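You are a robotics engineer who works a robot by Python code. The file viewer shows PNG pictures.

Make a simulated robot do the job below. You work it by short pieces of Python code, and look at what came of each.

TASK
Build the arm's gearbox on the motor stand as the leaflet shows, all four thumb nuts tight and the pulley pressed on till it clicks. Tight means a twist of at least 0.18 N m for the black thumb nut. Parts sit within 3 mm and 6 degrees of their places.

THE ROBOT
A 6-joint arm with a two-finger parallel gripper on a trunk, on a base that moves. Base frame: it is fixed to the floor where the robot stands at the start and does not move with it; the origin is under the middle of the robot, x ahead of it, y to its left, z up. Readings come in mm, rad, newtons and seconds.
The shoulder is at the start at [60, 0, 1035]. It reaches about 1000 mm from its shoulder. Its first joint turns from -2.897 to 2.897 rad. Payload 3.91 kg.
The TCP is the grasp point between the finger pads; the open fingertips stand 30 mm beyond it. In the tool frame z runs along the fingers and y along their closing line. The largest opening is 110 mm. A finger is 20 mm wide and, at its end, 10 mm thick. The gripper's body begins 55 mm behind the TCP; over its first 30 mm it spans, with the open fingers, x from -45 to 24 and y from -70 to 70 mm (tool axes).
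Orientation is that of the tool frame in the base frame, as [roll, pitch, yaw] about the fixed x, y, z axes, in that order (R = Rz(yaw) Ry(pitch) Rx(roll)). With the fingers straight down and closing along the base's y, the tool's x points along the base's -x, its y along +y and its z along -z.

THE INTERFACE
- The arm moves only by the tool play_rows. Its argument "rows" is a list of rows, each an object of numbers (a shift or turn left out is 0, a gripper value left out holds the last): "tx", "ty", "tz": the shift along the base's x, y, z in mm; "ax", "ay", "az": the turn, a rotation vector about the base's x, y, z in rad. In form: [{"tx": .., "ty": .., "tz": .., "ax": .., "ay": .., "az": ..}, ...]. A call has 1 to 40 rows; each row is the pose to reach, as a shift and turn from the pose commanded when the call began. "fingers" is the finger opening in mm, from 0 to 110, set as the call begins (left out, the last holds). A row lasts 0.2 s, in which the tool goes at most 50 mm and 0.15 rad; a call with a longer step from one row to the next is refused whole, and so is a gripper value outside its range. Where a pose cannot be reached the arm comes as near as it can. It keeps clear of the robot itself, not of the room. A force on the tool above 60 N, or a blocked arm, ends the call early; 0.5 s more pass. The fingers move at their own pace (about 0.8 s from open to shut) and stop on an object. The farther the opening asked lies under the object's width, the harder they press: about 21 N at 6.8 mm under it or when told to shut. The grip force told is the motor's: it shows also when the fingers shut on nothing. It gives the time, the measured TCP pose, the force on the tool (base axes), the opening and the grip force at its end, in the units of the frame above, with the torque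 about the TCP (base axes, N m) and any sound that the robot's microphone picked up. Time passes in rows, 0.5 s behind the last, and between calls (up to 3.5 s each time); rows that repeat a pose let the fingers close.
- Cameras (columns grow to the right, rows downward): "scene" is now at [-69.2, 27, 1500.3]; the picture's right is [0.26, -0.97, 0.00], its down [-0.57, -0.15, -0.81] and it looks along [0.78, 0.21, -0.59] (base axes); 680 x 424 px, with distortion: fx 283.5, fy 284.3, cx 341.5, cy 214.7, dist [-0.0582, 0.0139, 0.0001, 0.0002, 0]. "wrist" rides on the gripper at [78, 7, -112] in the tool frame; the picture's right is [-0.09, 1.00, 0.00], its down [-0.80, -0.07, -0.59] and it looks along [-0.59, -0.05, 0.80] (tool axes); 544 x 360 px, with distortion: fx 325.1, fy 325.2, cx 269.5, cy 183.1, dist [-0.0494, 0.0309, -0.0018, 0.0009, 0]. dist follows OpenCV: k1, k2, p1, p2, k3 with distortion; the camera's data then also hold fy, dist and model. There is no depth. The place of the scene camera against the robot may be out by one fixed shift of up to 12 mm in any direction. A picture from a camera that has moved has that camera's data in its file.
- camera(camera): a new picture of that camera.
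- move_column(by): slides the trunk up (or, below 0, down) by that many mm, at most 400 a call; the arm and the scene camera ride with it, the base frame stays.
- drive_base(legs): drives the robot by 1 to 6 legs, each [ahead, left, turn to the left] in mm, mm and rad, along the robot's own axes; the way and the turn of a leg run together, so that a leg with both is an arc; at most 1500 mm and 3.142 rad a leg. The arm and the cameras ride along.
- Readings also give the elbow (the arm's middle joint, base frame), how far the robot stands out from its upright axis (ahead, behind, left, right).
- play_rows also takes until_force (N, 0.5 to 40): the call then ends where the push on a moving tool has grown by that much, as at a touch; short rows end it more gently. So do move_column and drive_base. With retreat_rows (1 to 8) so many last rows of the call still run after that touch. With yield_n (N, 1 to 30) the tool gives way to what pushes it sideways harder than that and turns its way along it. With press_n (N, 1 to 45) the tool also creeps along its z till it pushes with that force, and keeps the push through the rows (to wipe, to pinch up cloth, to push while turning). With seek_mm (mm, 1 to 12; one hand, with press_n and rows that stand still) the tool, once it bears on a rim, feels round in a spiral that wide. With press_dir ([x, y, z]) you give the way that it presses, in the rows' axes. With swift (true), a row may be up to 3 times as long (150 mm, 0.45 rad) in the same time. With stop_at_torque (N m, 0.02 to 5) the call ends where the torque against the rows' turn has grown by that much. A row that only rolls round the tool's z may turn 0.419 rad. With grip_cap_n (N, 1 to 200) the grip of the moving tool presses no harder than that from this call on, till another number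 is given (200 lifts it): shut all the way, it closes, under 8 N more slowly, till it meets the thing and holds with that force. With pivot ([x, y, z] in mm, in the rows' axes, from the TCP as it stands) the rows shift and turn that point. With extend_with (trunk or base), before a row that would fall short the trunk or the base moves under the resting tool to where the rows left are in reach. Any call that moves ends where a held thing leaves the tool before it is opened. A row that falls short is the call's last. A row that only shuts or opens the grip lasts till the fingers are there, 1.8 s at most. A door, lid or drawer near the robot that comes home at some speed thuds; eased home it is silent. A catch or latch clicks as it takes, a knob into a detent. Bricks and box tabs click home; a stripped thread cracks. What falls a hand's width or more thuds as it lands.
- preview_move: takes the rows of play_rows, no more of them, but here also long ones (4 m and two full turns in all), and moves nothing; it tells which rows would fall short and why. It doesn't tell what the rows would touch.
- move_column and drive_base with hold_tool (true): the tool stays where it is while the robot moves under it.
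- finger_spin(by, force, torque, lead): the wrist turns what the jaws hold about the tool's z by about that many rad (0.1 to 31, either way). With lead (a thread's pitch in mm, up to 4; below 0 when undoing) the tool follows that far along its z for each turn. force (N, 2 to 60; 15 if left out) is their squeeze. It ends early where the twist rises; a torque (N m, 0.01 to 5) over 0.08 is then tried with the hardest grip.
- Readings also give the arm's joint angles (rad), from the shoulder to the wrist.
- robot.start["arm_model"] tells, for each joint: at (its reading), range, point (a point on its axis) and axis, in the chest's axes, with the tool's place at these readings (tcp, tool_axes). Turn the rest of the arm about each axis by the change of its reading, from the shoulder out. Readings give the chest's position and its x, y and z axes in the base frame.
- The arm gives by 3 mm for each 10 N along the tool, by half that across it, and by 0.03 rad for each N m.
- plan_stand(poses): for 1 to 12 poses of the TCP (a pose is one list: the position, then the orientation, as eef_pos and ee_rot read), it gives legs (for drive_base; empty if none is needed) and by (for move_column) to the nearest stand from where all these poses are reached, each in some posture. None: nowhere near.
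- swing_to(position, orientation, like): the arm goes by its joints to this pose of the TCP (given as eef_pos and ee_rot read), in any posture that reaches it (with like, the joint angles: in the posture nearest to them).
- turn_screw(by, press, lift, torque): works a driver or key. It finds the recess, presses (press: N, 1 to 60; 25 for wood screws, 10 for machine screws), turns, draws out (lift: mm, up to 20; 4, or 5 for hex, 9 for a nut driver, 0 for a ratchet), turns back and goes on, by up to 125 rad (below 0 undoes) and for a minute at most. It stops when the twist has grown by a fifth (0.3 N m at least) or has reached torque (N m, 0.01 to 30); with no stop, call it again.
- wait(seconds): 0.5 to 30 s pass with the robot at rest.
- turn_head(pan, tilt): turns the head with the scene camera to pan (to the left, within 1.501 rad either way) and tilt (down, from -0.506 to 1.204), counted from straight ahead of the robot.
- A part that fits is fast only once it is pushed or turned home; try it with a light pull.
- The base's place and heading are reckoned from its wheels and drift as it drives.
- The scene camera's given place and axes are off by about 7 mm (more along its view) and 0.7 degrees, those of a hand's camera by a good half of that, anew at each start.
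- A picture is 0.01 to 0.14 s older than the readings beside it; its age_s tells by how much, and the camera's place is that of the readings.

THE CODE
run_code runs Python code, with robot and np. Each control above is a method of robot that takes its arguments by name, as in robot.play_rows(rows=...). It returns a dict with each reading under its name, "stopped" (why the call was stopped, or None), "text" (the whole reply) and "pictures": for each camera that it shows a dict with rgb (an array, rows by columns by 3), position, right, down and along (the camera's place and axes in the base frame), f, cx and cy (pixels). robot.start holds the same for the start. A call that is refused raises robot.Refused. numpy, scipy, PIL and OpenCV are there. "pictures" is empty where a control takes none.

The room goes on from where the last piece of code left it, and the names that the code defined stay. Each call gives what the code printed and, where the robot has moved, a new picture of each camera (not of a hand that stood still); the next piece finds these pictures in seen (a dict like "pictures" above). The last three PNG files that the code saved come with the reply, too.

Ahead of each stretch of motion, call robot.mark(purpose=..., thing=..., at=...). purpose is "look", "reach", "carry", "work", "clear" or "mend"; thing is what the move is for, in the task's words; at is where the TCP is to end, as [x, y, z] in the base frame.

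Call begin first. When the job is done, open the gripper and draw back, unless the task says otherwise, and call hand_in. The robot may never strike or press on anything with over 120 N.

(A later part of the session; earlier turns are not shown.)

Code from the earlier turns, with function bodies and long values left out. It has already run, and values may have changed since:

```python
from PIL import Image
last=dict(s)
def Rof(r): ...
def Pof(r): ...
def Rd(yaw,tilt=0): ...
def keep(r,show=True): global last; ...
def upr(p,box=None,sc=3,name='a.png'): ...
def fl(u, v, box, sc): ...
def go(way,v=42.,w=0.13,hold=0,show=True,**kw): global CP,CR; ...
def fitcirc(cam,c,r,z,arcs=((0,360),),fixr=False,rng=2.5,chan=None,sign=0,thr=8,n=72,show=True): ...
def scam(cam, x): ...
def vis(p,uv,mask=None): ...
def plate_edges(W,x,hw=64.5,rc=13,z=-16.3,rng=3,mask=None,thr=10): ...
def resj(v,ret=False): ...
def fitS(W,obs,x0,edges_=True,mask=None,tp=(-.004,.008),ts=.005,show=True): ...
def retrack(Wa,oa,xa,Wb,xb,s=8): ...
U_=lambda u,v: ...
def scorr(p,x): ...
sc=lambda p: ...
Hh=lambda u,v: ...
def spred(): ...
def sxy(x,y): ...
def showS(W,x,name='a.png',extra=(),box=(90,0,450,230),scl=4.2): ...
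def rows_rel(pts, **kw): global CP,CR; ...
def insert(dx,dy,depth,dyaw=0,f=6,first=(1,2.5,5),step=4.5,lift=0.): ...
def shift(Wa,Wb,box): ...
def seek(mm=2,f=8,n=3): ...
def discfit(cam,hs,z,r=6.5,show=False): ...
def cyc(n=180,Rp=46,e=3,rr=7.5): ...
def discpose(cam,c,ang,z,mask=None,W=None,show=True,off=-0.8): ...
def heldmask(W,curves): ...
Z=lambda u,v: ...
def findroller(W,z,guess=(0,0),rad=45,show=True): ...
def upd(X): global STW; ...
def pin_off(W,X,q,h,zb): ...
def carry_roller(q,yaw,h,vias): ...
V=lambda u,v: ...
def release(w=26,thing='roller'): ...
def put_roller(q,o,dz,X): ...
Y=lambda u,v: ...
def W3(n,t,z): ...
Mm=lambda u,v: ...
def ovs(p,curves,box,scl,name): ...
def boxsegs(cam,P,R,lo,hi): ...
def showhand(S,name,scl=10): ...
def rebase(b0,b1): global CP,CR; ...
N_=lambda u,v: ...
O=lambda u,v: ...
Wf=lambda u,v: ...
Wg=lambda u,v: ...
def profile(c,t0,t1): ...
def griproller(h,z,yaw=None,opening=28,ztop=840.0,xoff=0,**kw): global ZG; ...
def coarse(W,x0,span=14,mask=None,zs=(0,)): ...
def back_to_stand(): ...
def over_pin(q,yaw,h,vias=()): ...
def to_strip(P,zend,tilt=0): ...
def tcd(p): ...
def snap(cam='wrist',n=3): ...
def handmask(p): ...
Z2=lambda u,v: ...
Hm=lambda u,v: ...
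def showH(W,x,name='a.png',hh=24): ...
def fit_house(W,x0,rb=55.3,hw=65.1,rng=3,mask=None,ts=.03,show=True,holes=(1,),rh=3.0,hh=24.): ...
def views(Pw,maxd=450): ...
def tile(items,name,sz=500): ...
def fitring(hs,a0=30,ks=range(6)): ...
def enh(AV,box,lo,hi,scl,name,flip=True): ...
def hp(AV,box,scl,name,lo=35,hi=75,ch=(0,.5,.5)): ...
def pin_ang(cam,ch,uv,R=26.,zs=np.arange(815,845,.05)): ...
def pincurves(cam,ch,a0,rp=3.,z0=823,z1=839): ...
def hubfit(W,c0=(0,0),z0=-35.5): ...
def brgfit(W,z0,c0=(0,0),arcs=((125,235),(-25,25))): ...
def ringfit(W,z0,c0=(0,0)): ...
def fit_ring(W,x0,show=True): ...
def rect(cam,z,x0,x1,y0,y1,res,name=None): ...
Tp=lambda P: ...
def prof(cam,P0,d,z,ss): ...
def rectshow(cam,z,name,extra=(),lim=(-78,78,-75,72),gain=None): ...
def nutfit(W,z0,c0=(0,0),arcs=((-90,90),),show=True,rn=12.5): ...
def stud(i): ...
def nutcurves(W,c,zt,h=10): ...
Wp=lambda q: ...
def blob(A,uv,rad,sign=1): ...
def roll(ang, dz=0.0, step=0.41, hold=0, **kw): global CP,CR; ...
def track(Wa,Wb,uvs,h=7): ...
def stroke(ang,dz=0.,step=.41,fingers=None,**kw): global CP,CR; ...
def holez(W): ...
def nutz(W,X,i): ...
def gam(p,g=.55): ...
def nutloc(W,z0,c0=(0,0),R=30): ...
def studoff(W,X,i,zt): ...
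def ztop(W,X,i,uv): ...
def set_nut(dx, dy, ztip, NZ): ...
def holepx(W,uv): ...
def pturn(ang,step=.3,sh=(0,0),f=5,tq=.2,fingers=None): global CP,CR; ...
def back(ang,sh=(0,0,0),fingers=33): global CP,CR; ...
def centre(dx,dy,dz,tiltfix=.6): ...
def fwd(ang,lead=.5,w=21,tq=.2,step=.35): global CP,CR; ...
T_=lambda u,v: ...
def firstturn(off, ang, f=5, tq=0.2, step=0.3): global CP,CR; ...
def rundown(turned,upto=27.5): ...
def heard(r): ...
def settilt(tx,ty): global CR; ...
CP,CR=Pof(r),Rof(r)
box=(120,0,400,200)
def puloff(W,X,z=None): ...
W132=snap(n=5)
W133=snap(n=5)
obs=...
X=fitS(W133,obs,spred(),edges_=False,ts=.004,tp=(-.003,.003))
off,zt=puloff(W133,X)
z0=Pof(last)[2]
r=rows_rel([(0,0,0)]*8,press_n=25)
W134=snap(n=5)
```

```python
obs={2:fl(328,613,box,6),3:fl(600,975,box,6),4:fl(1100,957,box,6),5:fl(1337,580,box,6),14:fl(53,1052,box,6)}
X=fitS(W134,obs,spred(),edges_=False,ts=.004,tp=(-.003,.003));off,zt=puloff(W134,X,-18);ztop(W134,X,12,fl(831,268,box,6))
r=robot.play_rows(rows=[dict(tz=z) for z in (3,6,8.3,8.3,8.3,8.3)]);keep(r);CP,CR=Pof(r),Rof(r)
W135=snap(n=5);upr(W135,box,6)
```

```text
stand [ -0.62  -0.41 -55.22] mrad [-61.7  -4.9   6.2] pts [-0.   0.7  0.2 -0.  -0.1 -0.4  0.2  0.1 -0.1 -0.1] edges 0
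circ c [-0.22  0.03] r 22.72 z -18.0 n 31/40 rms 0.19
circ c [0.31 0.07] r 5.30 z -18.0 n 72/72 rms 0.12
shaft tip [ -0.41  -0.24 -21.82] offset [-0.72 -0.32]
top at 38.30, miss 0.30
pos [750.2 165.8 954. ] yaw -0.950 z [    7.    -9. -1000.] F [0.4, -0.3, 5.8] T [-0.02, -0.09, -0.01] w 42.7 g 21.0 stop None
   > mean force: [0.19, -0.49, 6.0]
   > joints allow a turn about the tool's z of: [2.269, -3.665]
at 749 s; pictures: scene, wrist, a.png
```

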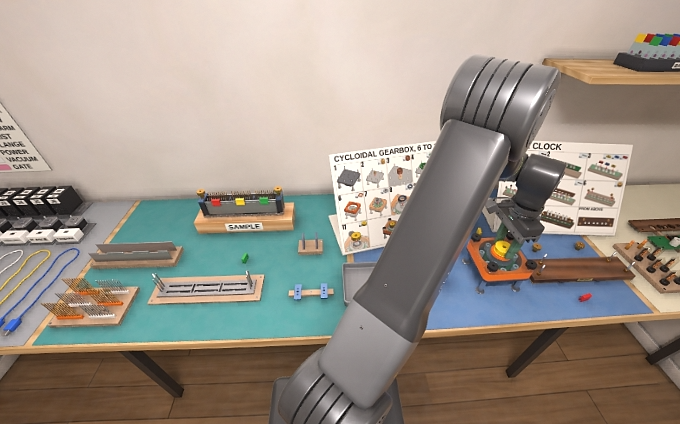

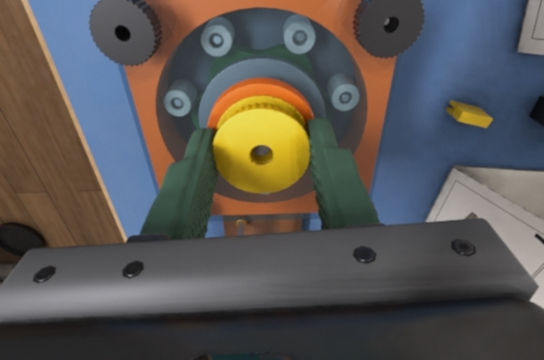

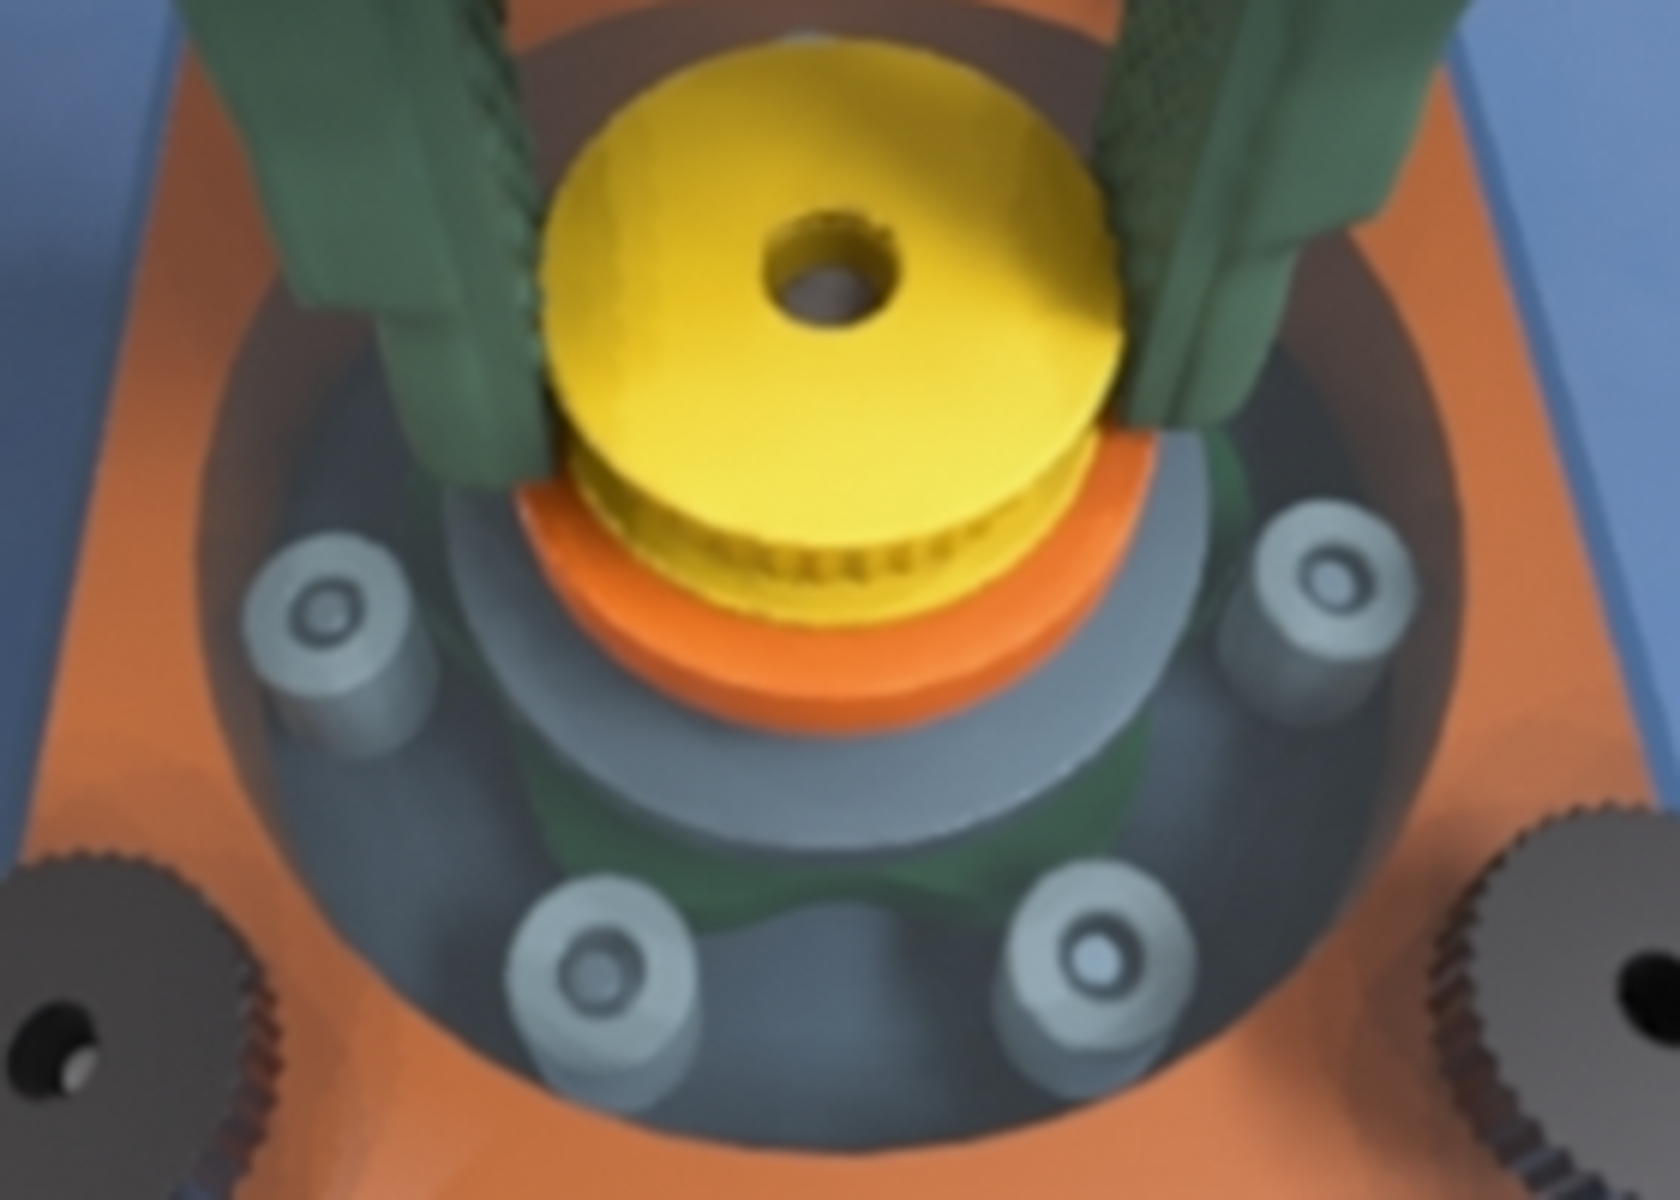

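```python
r=robot.play_rows(rows=[dict(tz=z) for z in (2.5,5,5,5,5)]);keep(r);CP,CR=Pof(r),Rof(r)
W136=snap(n=5);upr(W136,box,6)
```

```text
pos [750.2 165.8 955.7] yaw -0.949 z [    4.    -6. -1000.] F [-1.0, 0.4, -3.1] T [0.02, -0.04, -0.01] w 42.7 g 20.7 stop None
   > mean force: [-0.03, -0.08, -3.08]
   > joints allow a turn about the tool's z of: [2.269, -3.665]
at 750 s; pictures: scene, wrist, a.png
```

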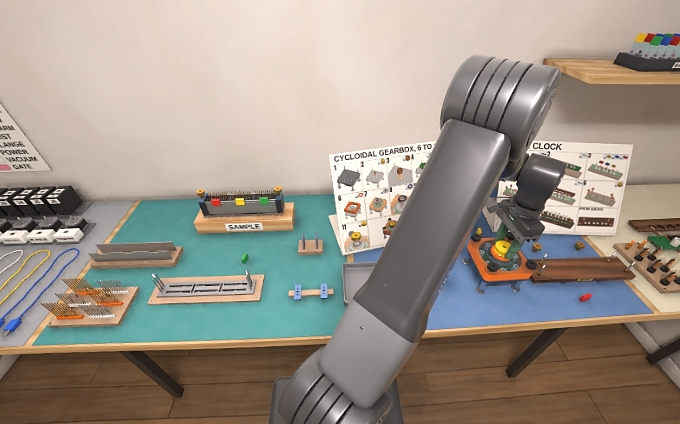

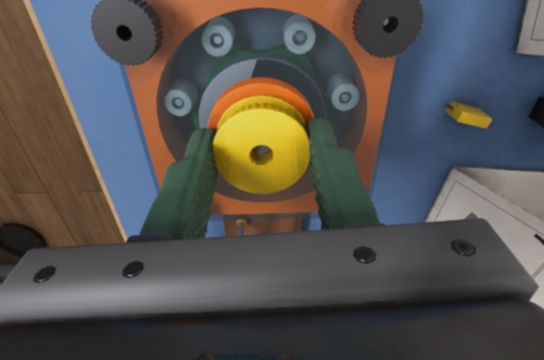

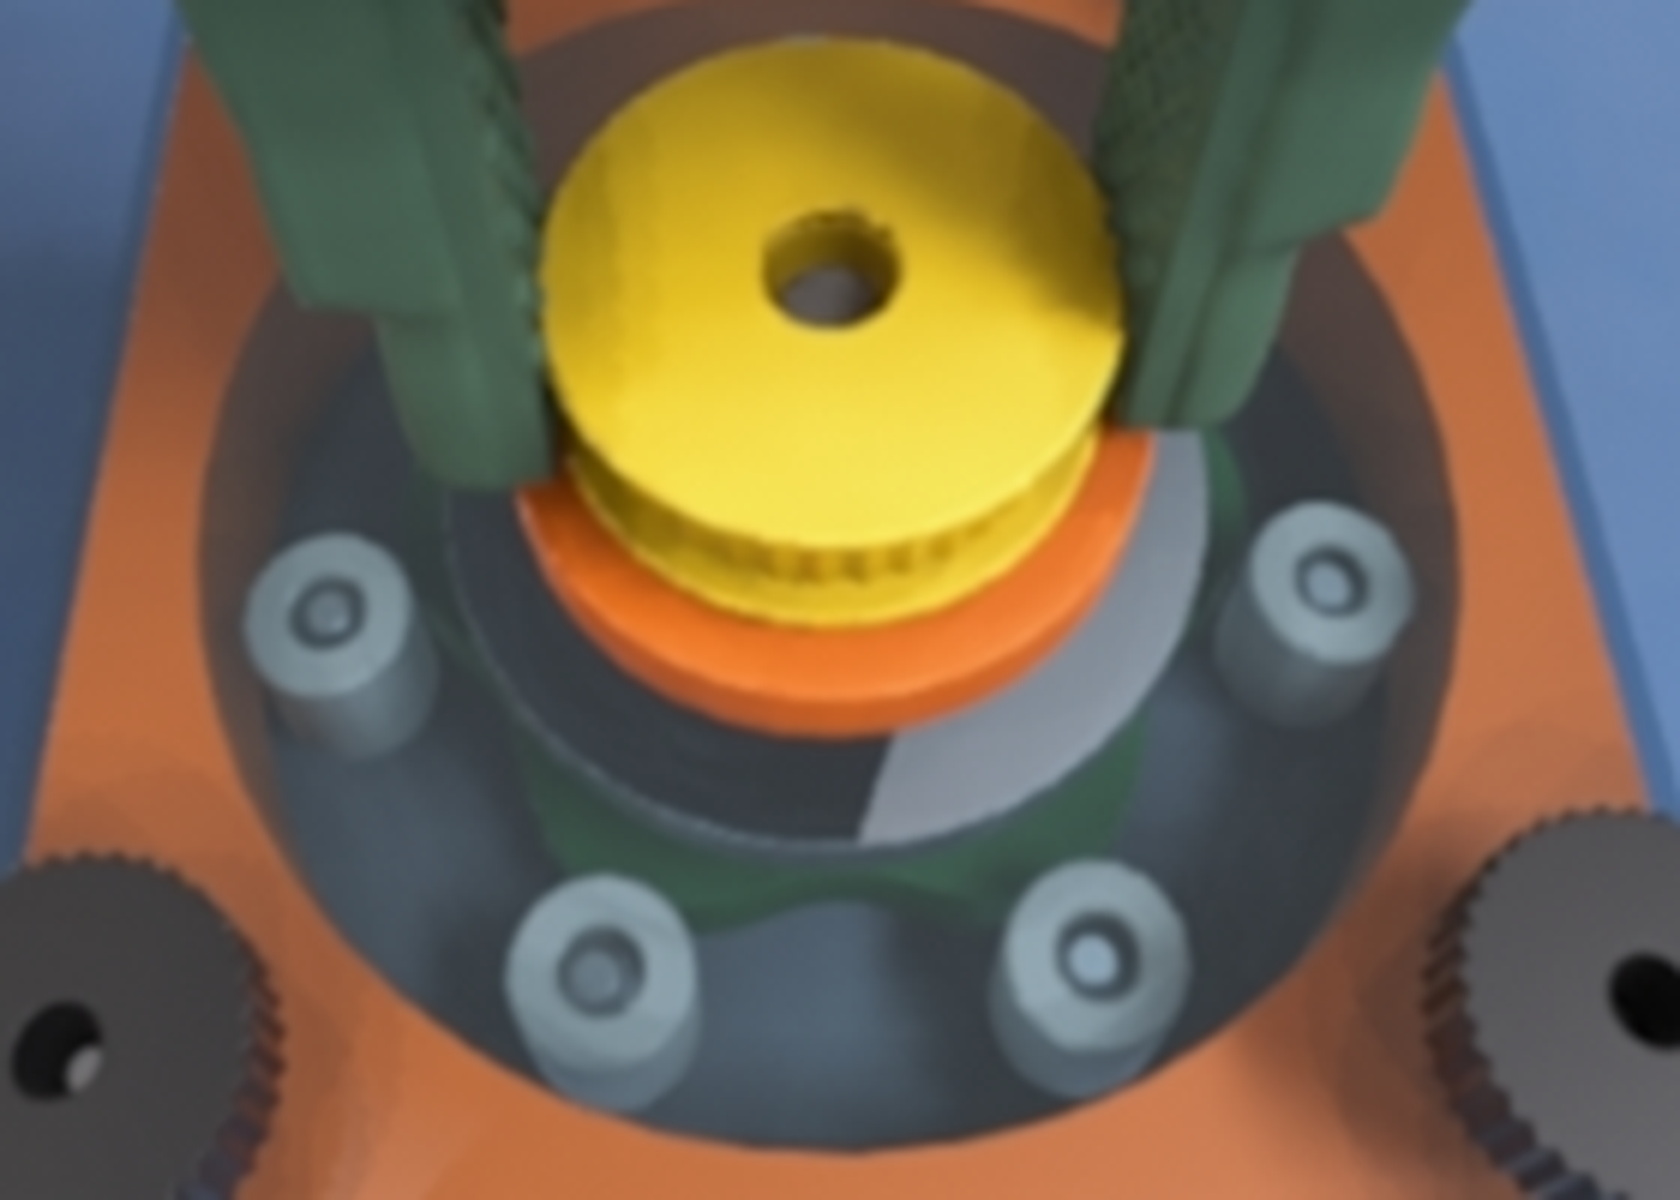

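```python
Pe=W3(690,-232,1050)
robot.mark(purpose='clear',thing='pulley',at=Pe.tolist())
r=robot.play_rows(rows=[dict(tz=-2.),dict(tz=-2.),dict(tz=-2.)],fingers=60);keep(r);CP,CR=Pof(r),Rof(r)
way=[(CP+[0,0,40],Rd(-.95)),(Pe,Rd(-.95))]
r=go(way)
W137=snap(n=5);upr(W137,None,2.5)
```

```text
pos [750.9 166.3 954.3] yaw -0.949 z [    3.    -7. -1000.] F [-0.2, 0.3, -0.4] T [-0.02, -0.04, 0.02] w 60.0 g 0.1 stop None
   > mean force: [0.22, -0.01, -0.14]
   > joints allow a turn about the tool's z of: [2.269, -3.665]
pos [ 707.3  161.  1049.2] yaw -0.950 z [   -2.     5. -1000.] F [0.1, 0.6, -0.2] T [0.0, 0.03, 0.0] w 60.0 g 0.1 stop None
   > joints allow a turn about the tool's z of: [2.269, -3.665]
   meas-cmd [-2.53 -0.45 -0.8 ] [5. 2. 0.]
at 752 s; pictures: scene, wrist, a.png
```

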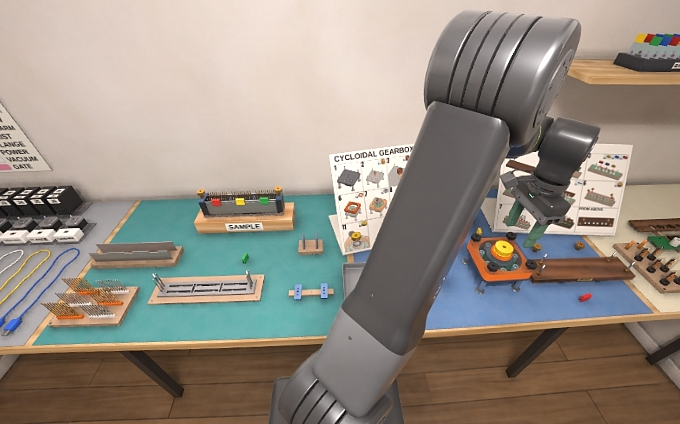

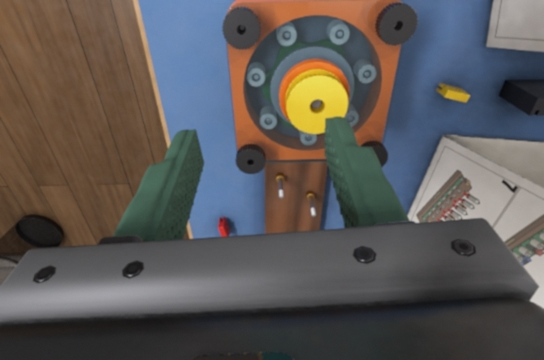

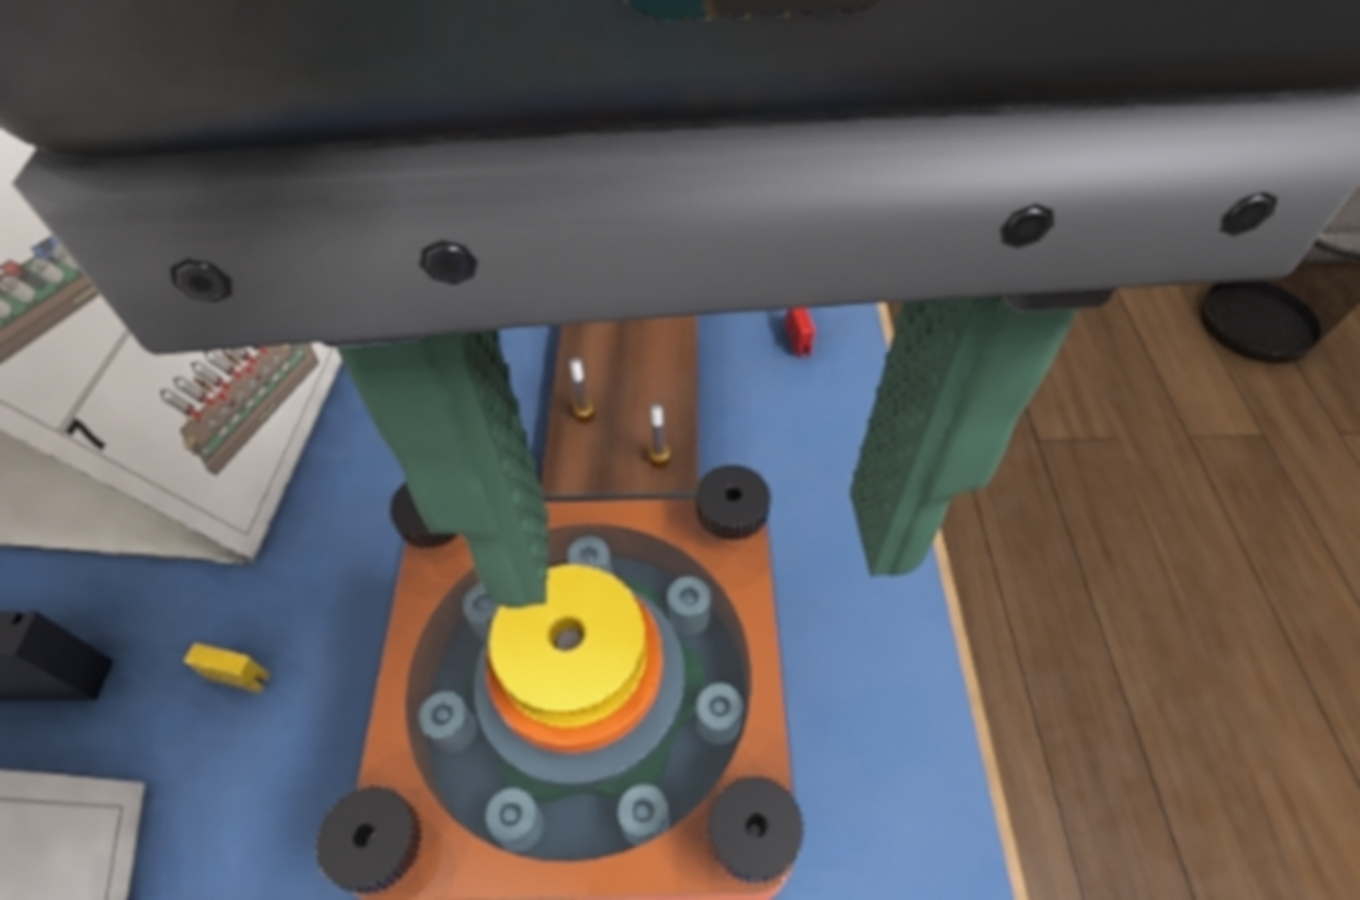

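```python
box=(215,0,425,180);upr(W137,box,7,'a.png')
S137=snap('scene',5)
Image.fromarray(S137['rgb']).crop((320,130,660,340)).resize((1700,1050),Image.LANCZOS).save('b.png')
p0=robot.start['pictures']['scene'];Image.fromarray(p0['rgb']).resize((1700,1060),Image.LANCZOS).save('c.png')
```

```text
at 752 s; pictures: a.png, b.png, c.png
```

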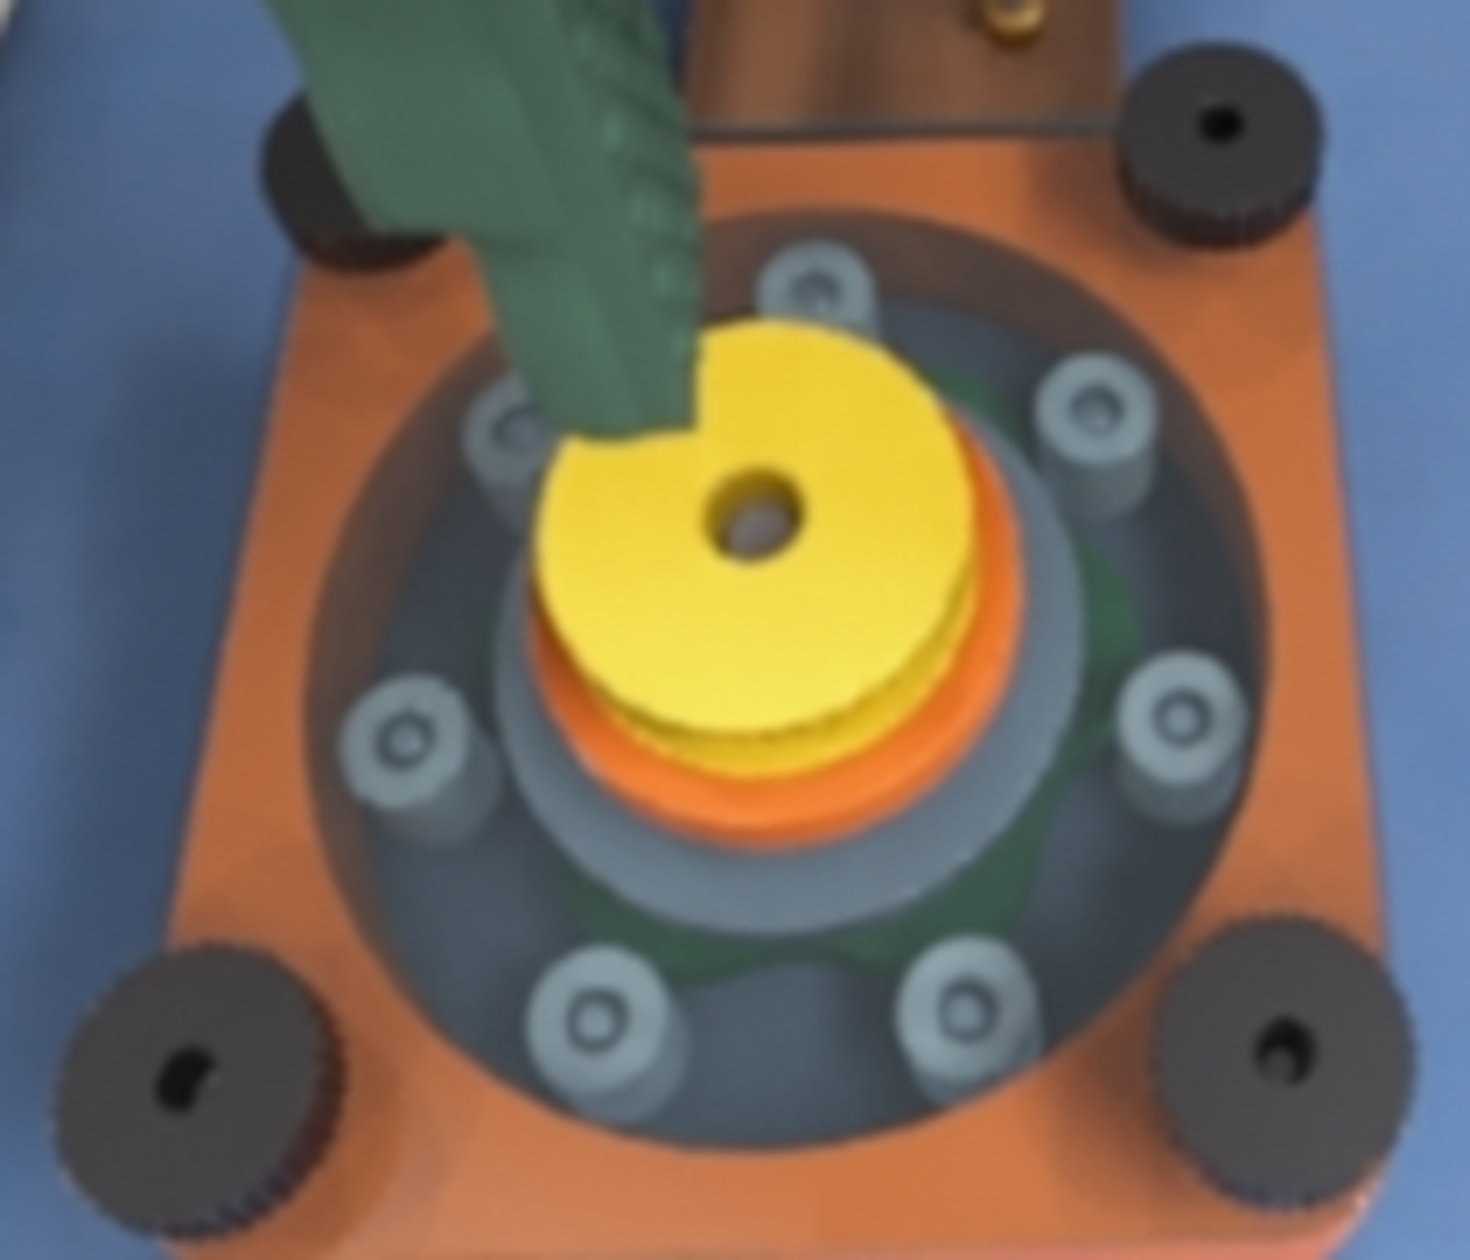

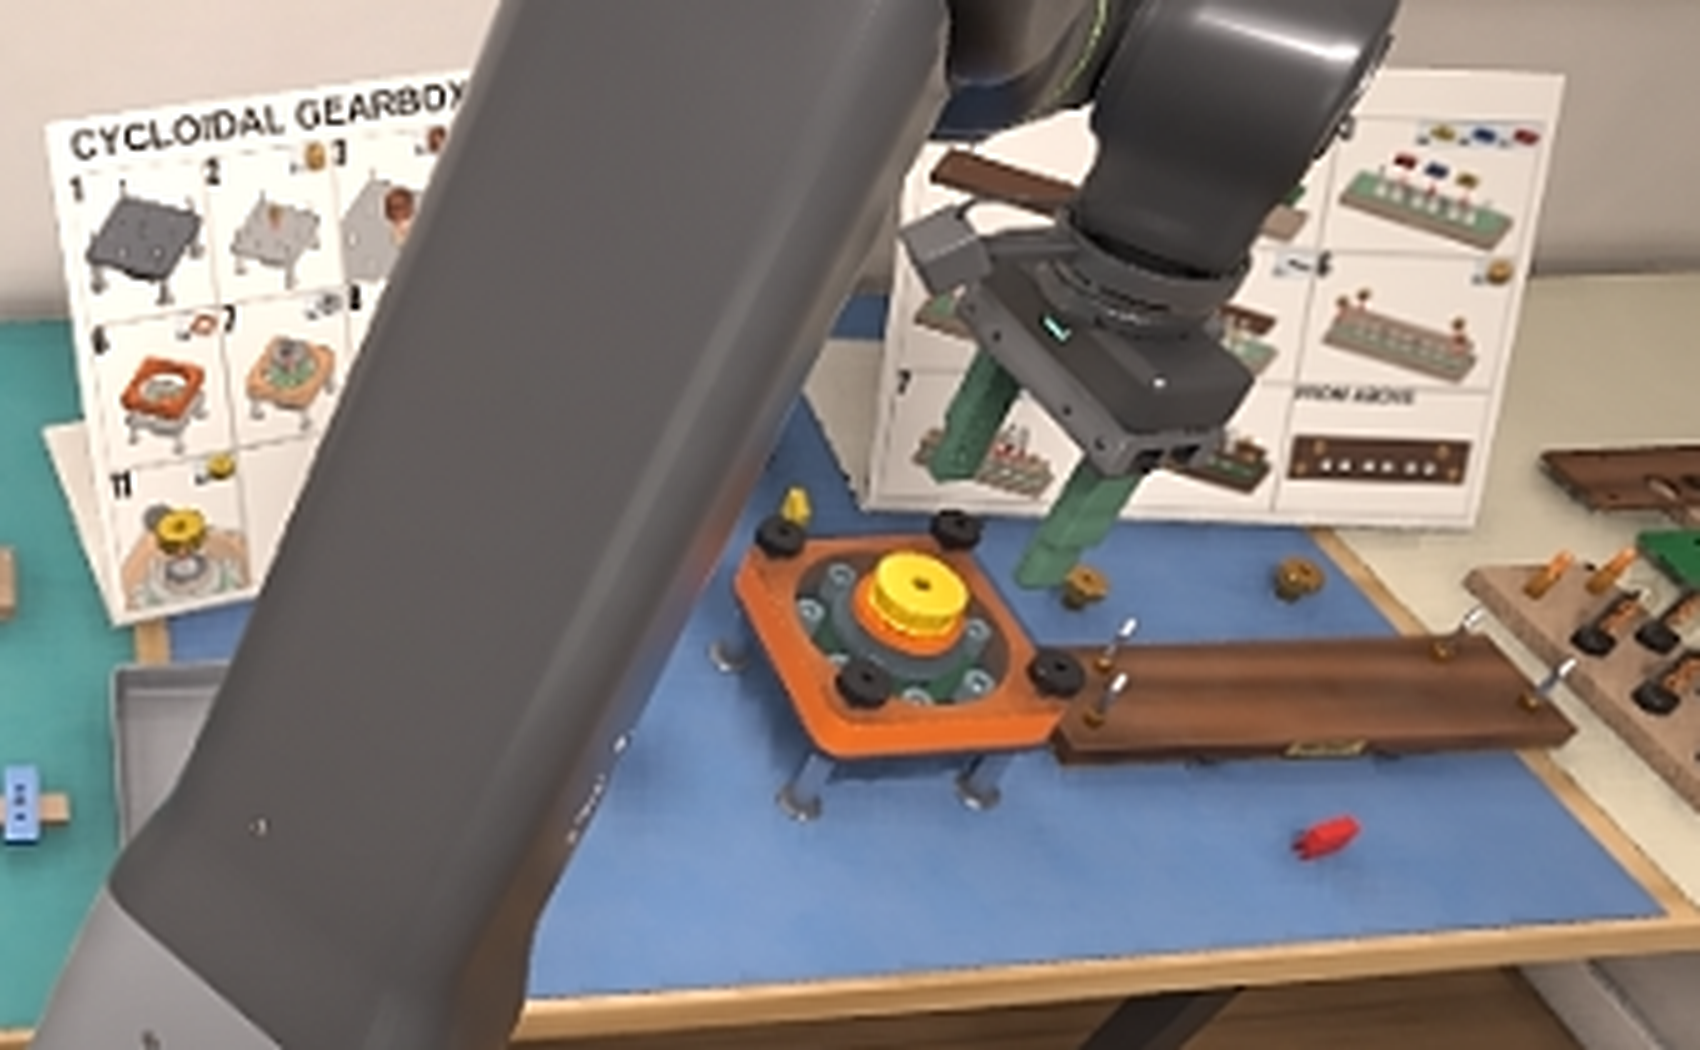

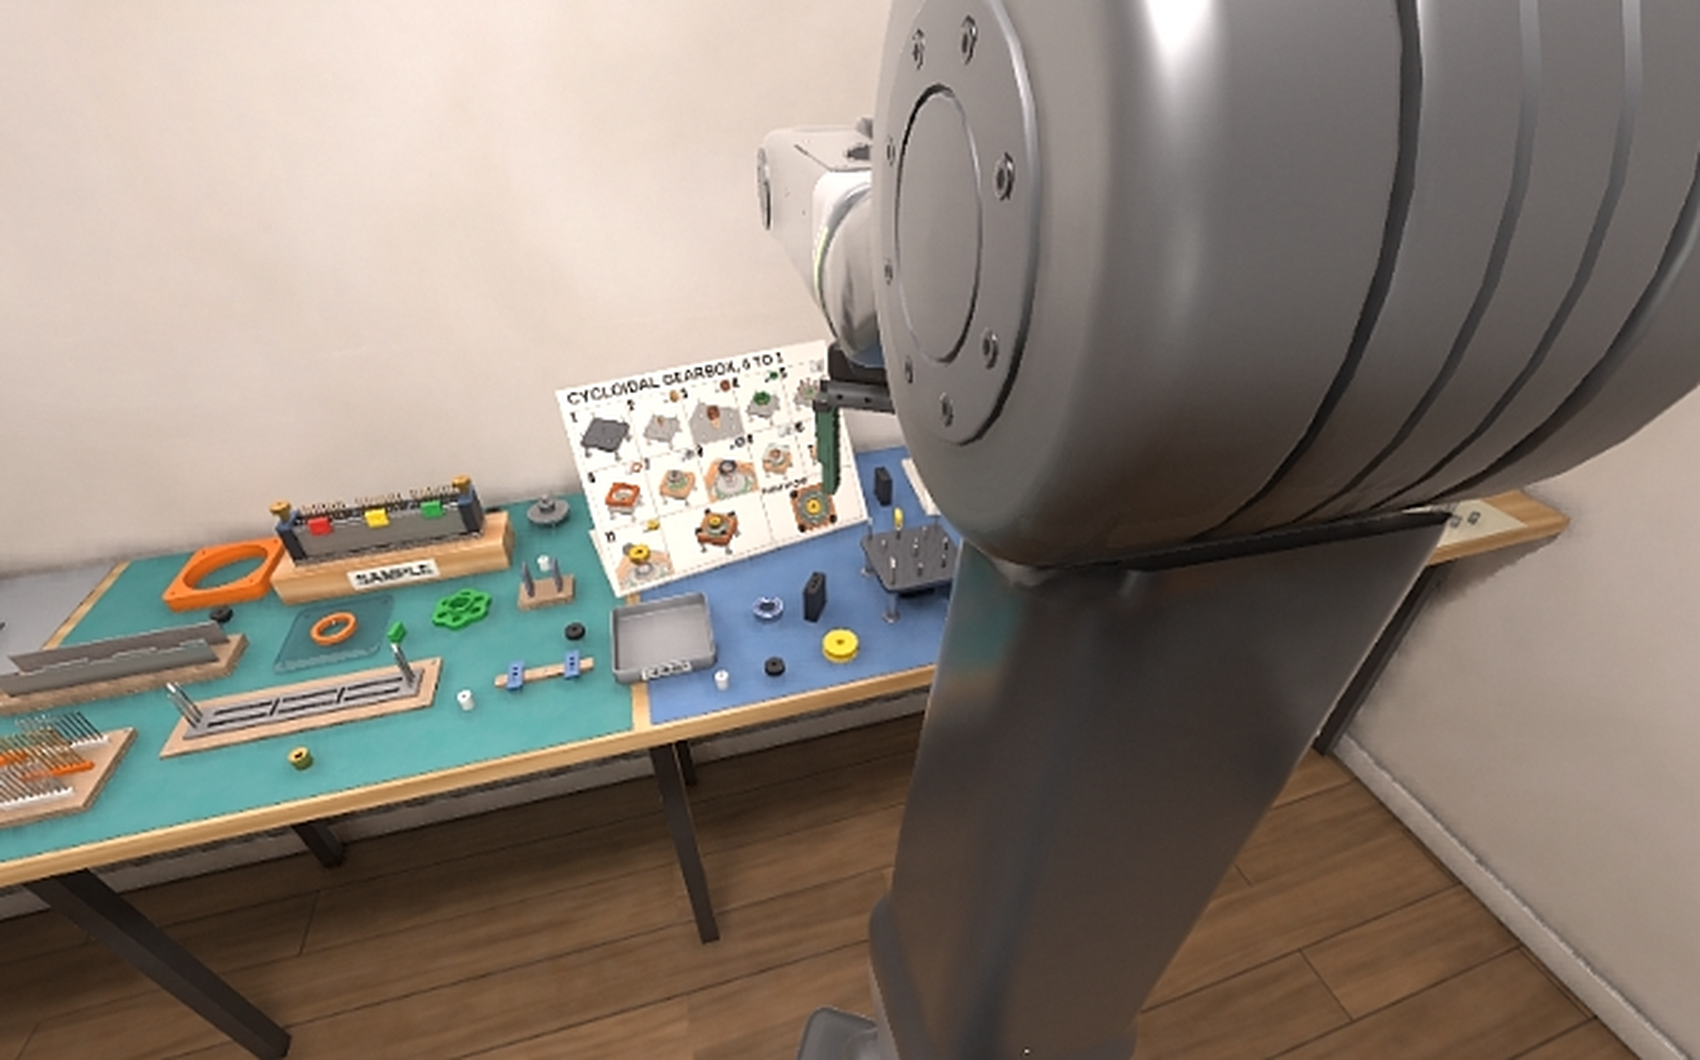

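```python
obs={0:fl(817,294,box,7),2:fl(406,741,box,7),3:fl(596,1021,box,7),4:fl(968,1014,box,7),5:fl(1181,718,box,7),6:fl(1097,410,box,7),16:fl(1221,124,box,7),14:fl(188,1080,box,7),15:fl(1286,1051,box,7)}
X=fitS(W137,obs,spred(),edges_=False,ts=.006,tp=(-.002,.002))
ztop(W137,X,12,fl(754,514,box,7))
cs_=scam(tcd(W137),X);cs_['rgb']=W137['rgb']
for z in (36,37,38): fitcirc(cs_,(0,0),5.25,z,chan=(1,1,1),sign=1,rng=2)
print(last['width'],Pof(last))
```

```text
stand [  21.19   36.52 -152.38] mrad [-62.8  -6.6  -2.7] pts [ 0.2 -0.4 -0.2  0.3  0.1 -0.1  0.3  0.3 -0.2 -0.   0.1 -0.3 -0.1  0.2  0.  -0.  -0.2  0. ] edges 0
top at 38.40, miss 0.34
circ c [0.83 0.73] r 5.27 z 36.0 n 72/72 rms 0.06
circ c [0.4  0.58] r 5.25 z 37.0 n 72/72 rms 0.06
circ c [-0.03  0.43] r 5.23 z 38.0 n 72/72 rms 0.06
60.0 [ 707.3  161.  1049.2]
at 752 s; pictures: none, as the robot has not moved
```

Request:
hand_in()

```text
Handed in.
```

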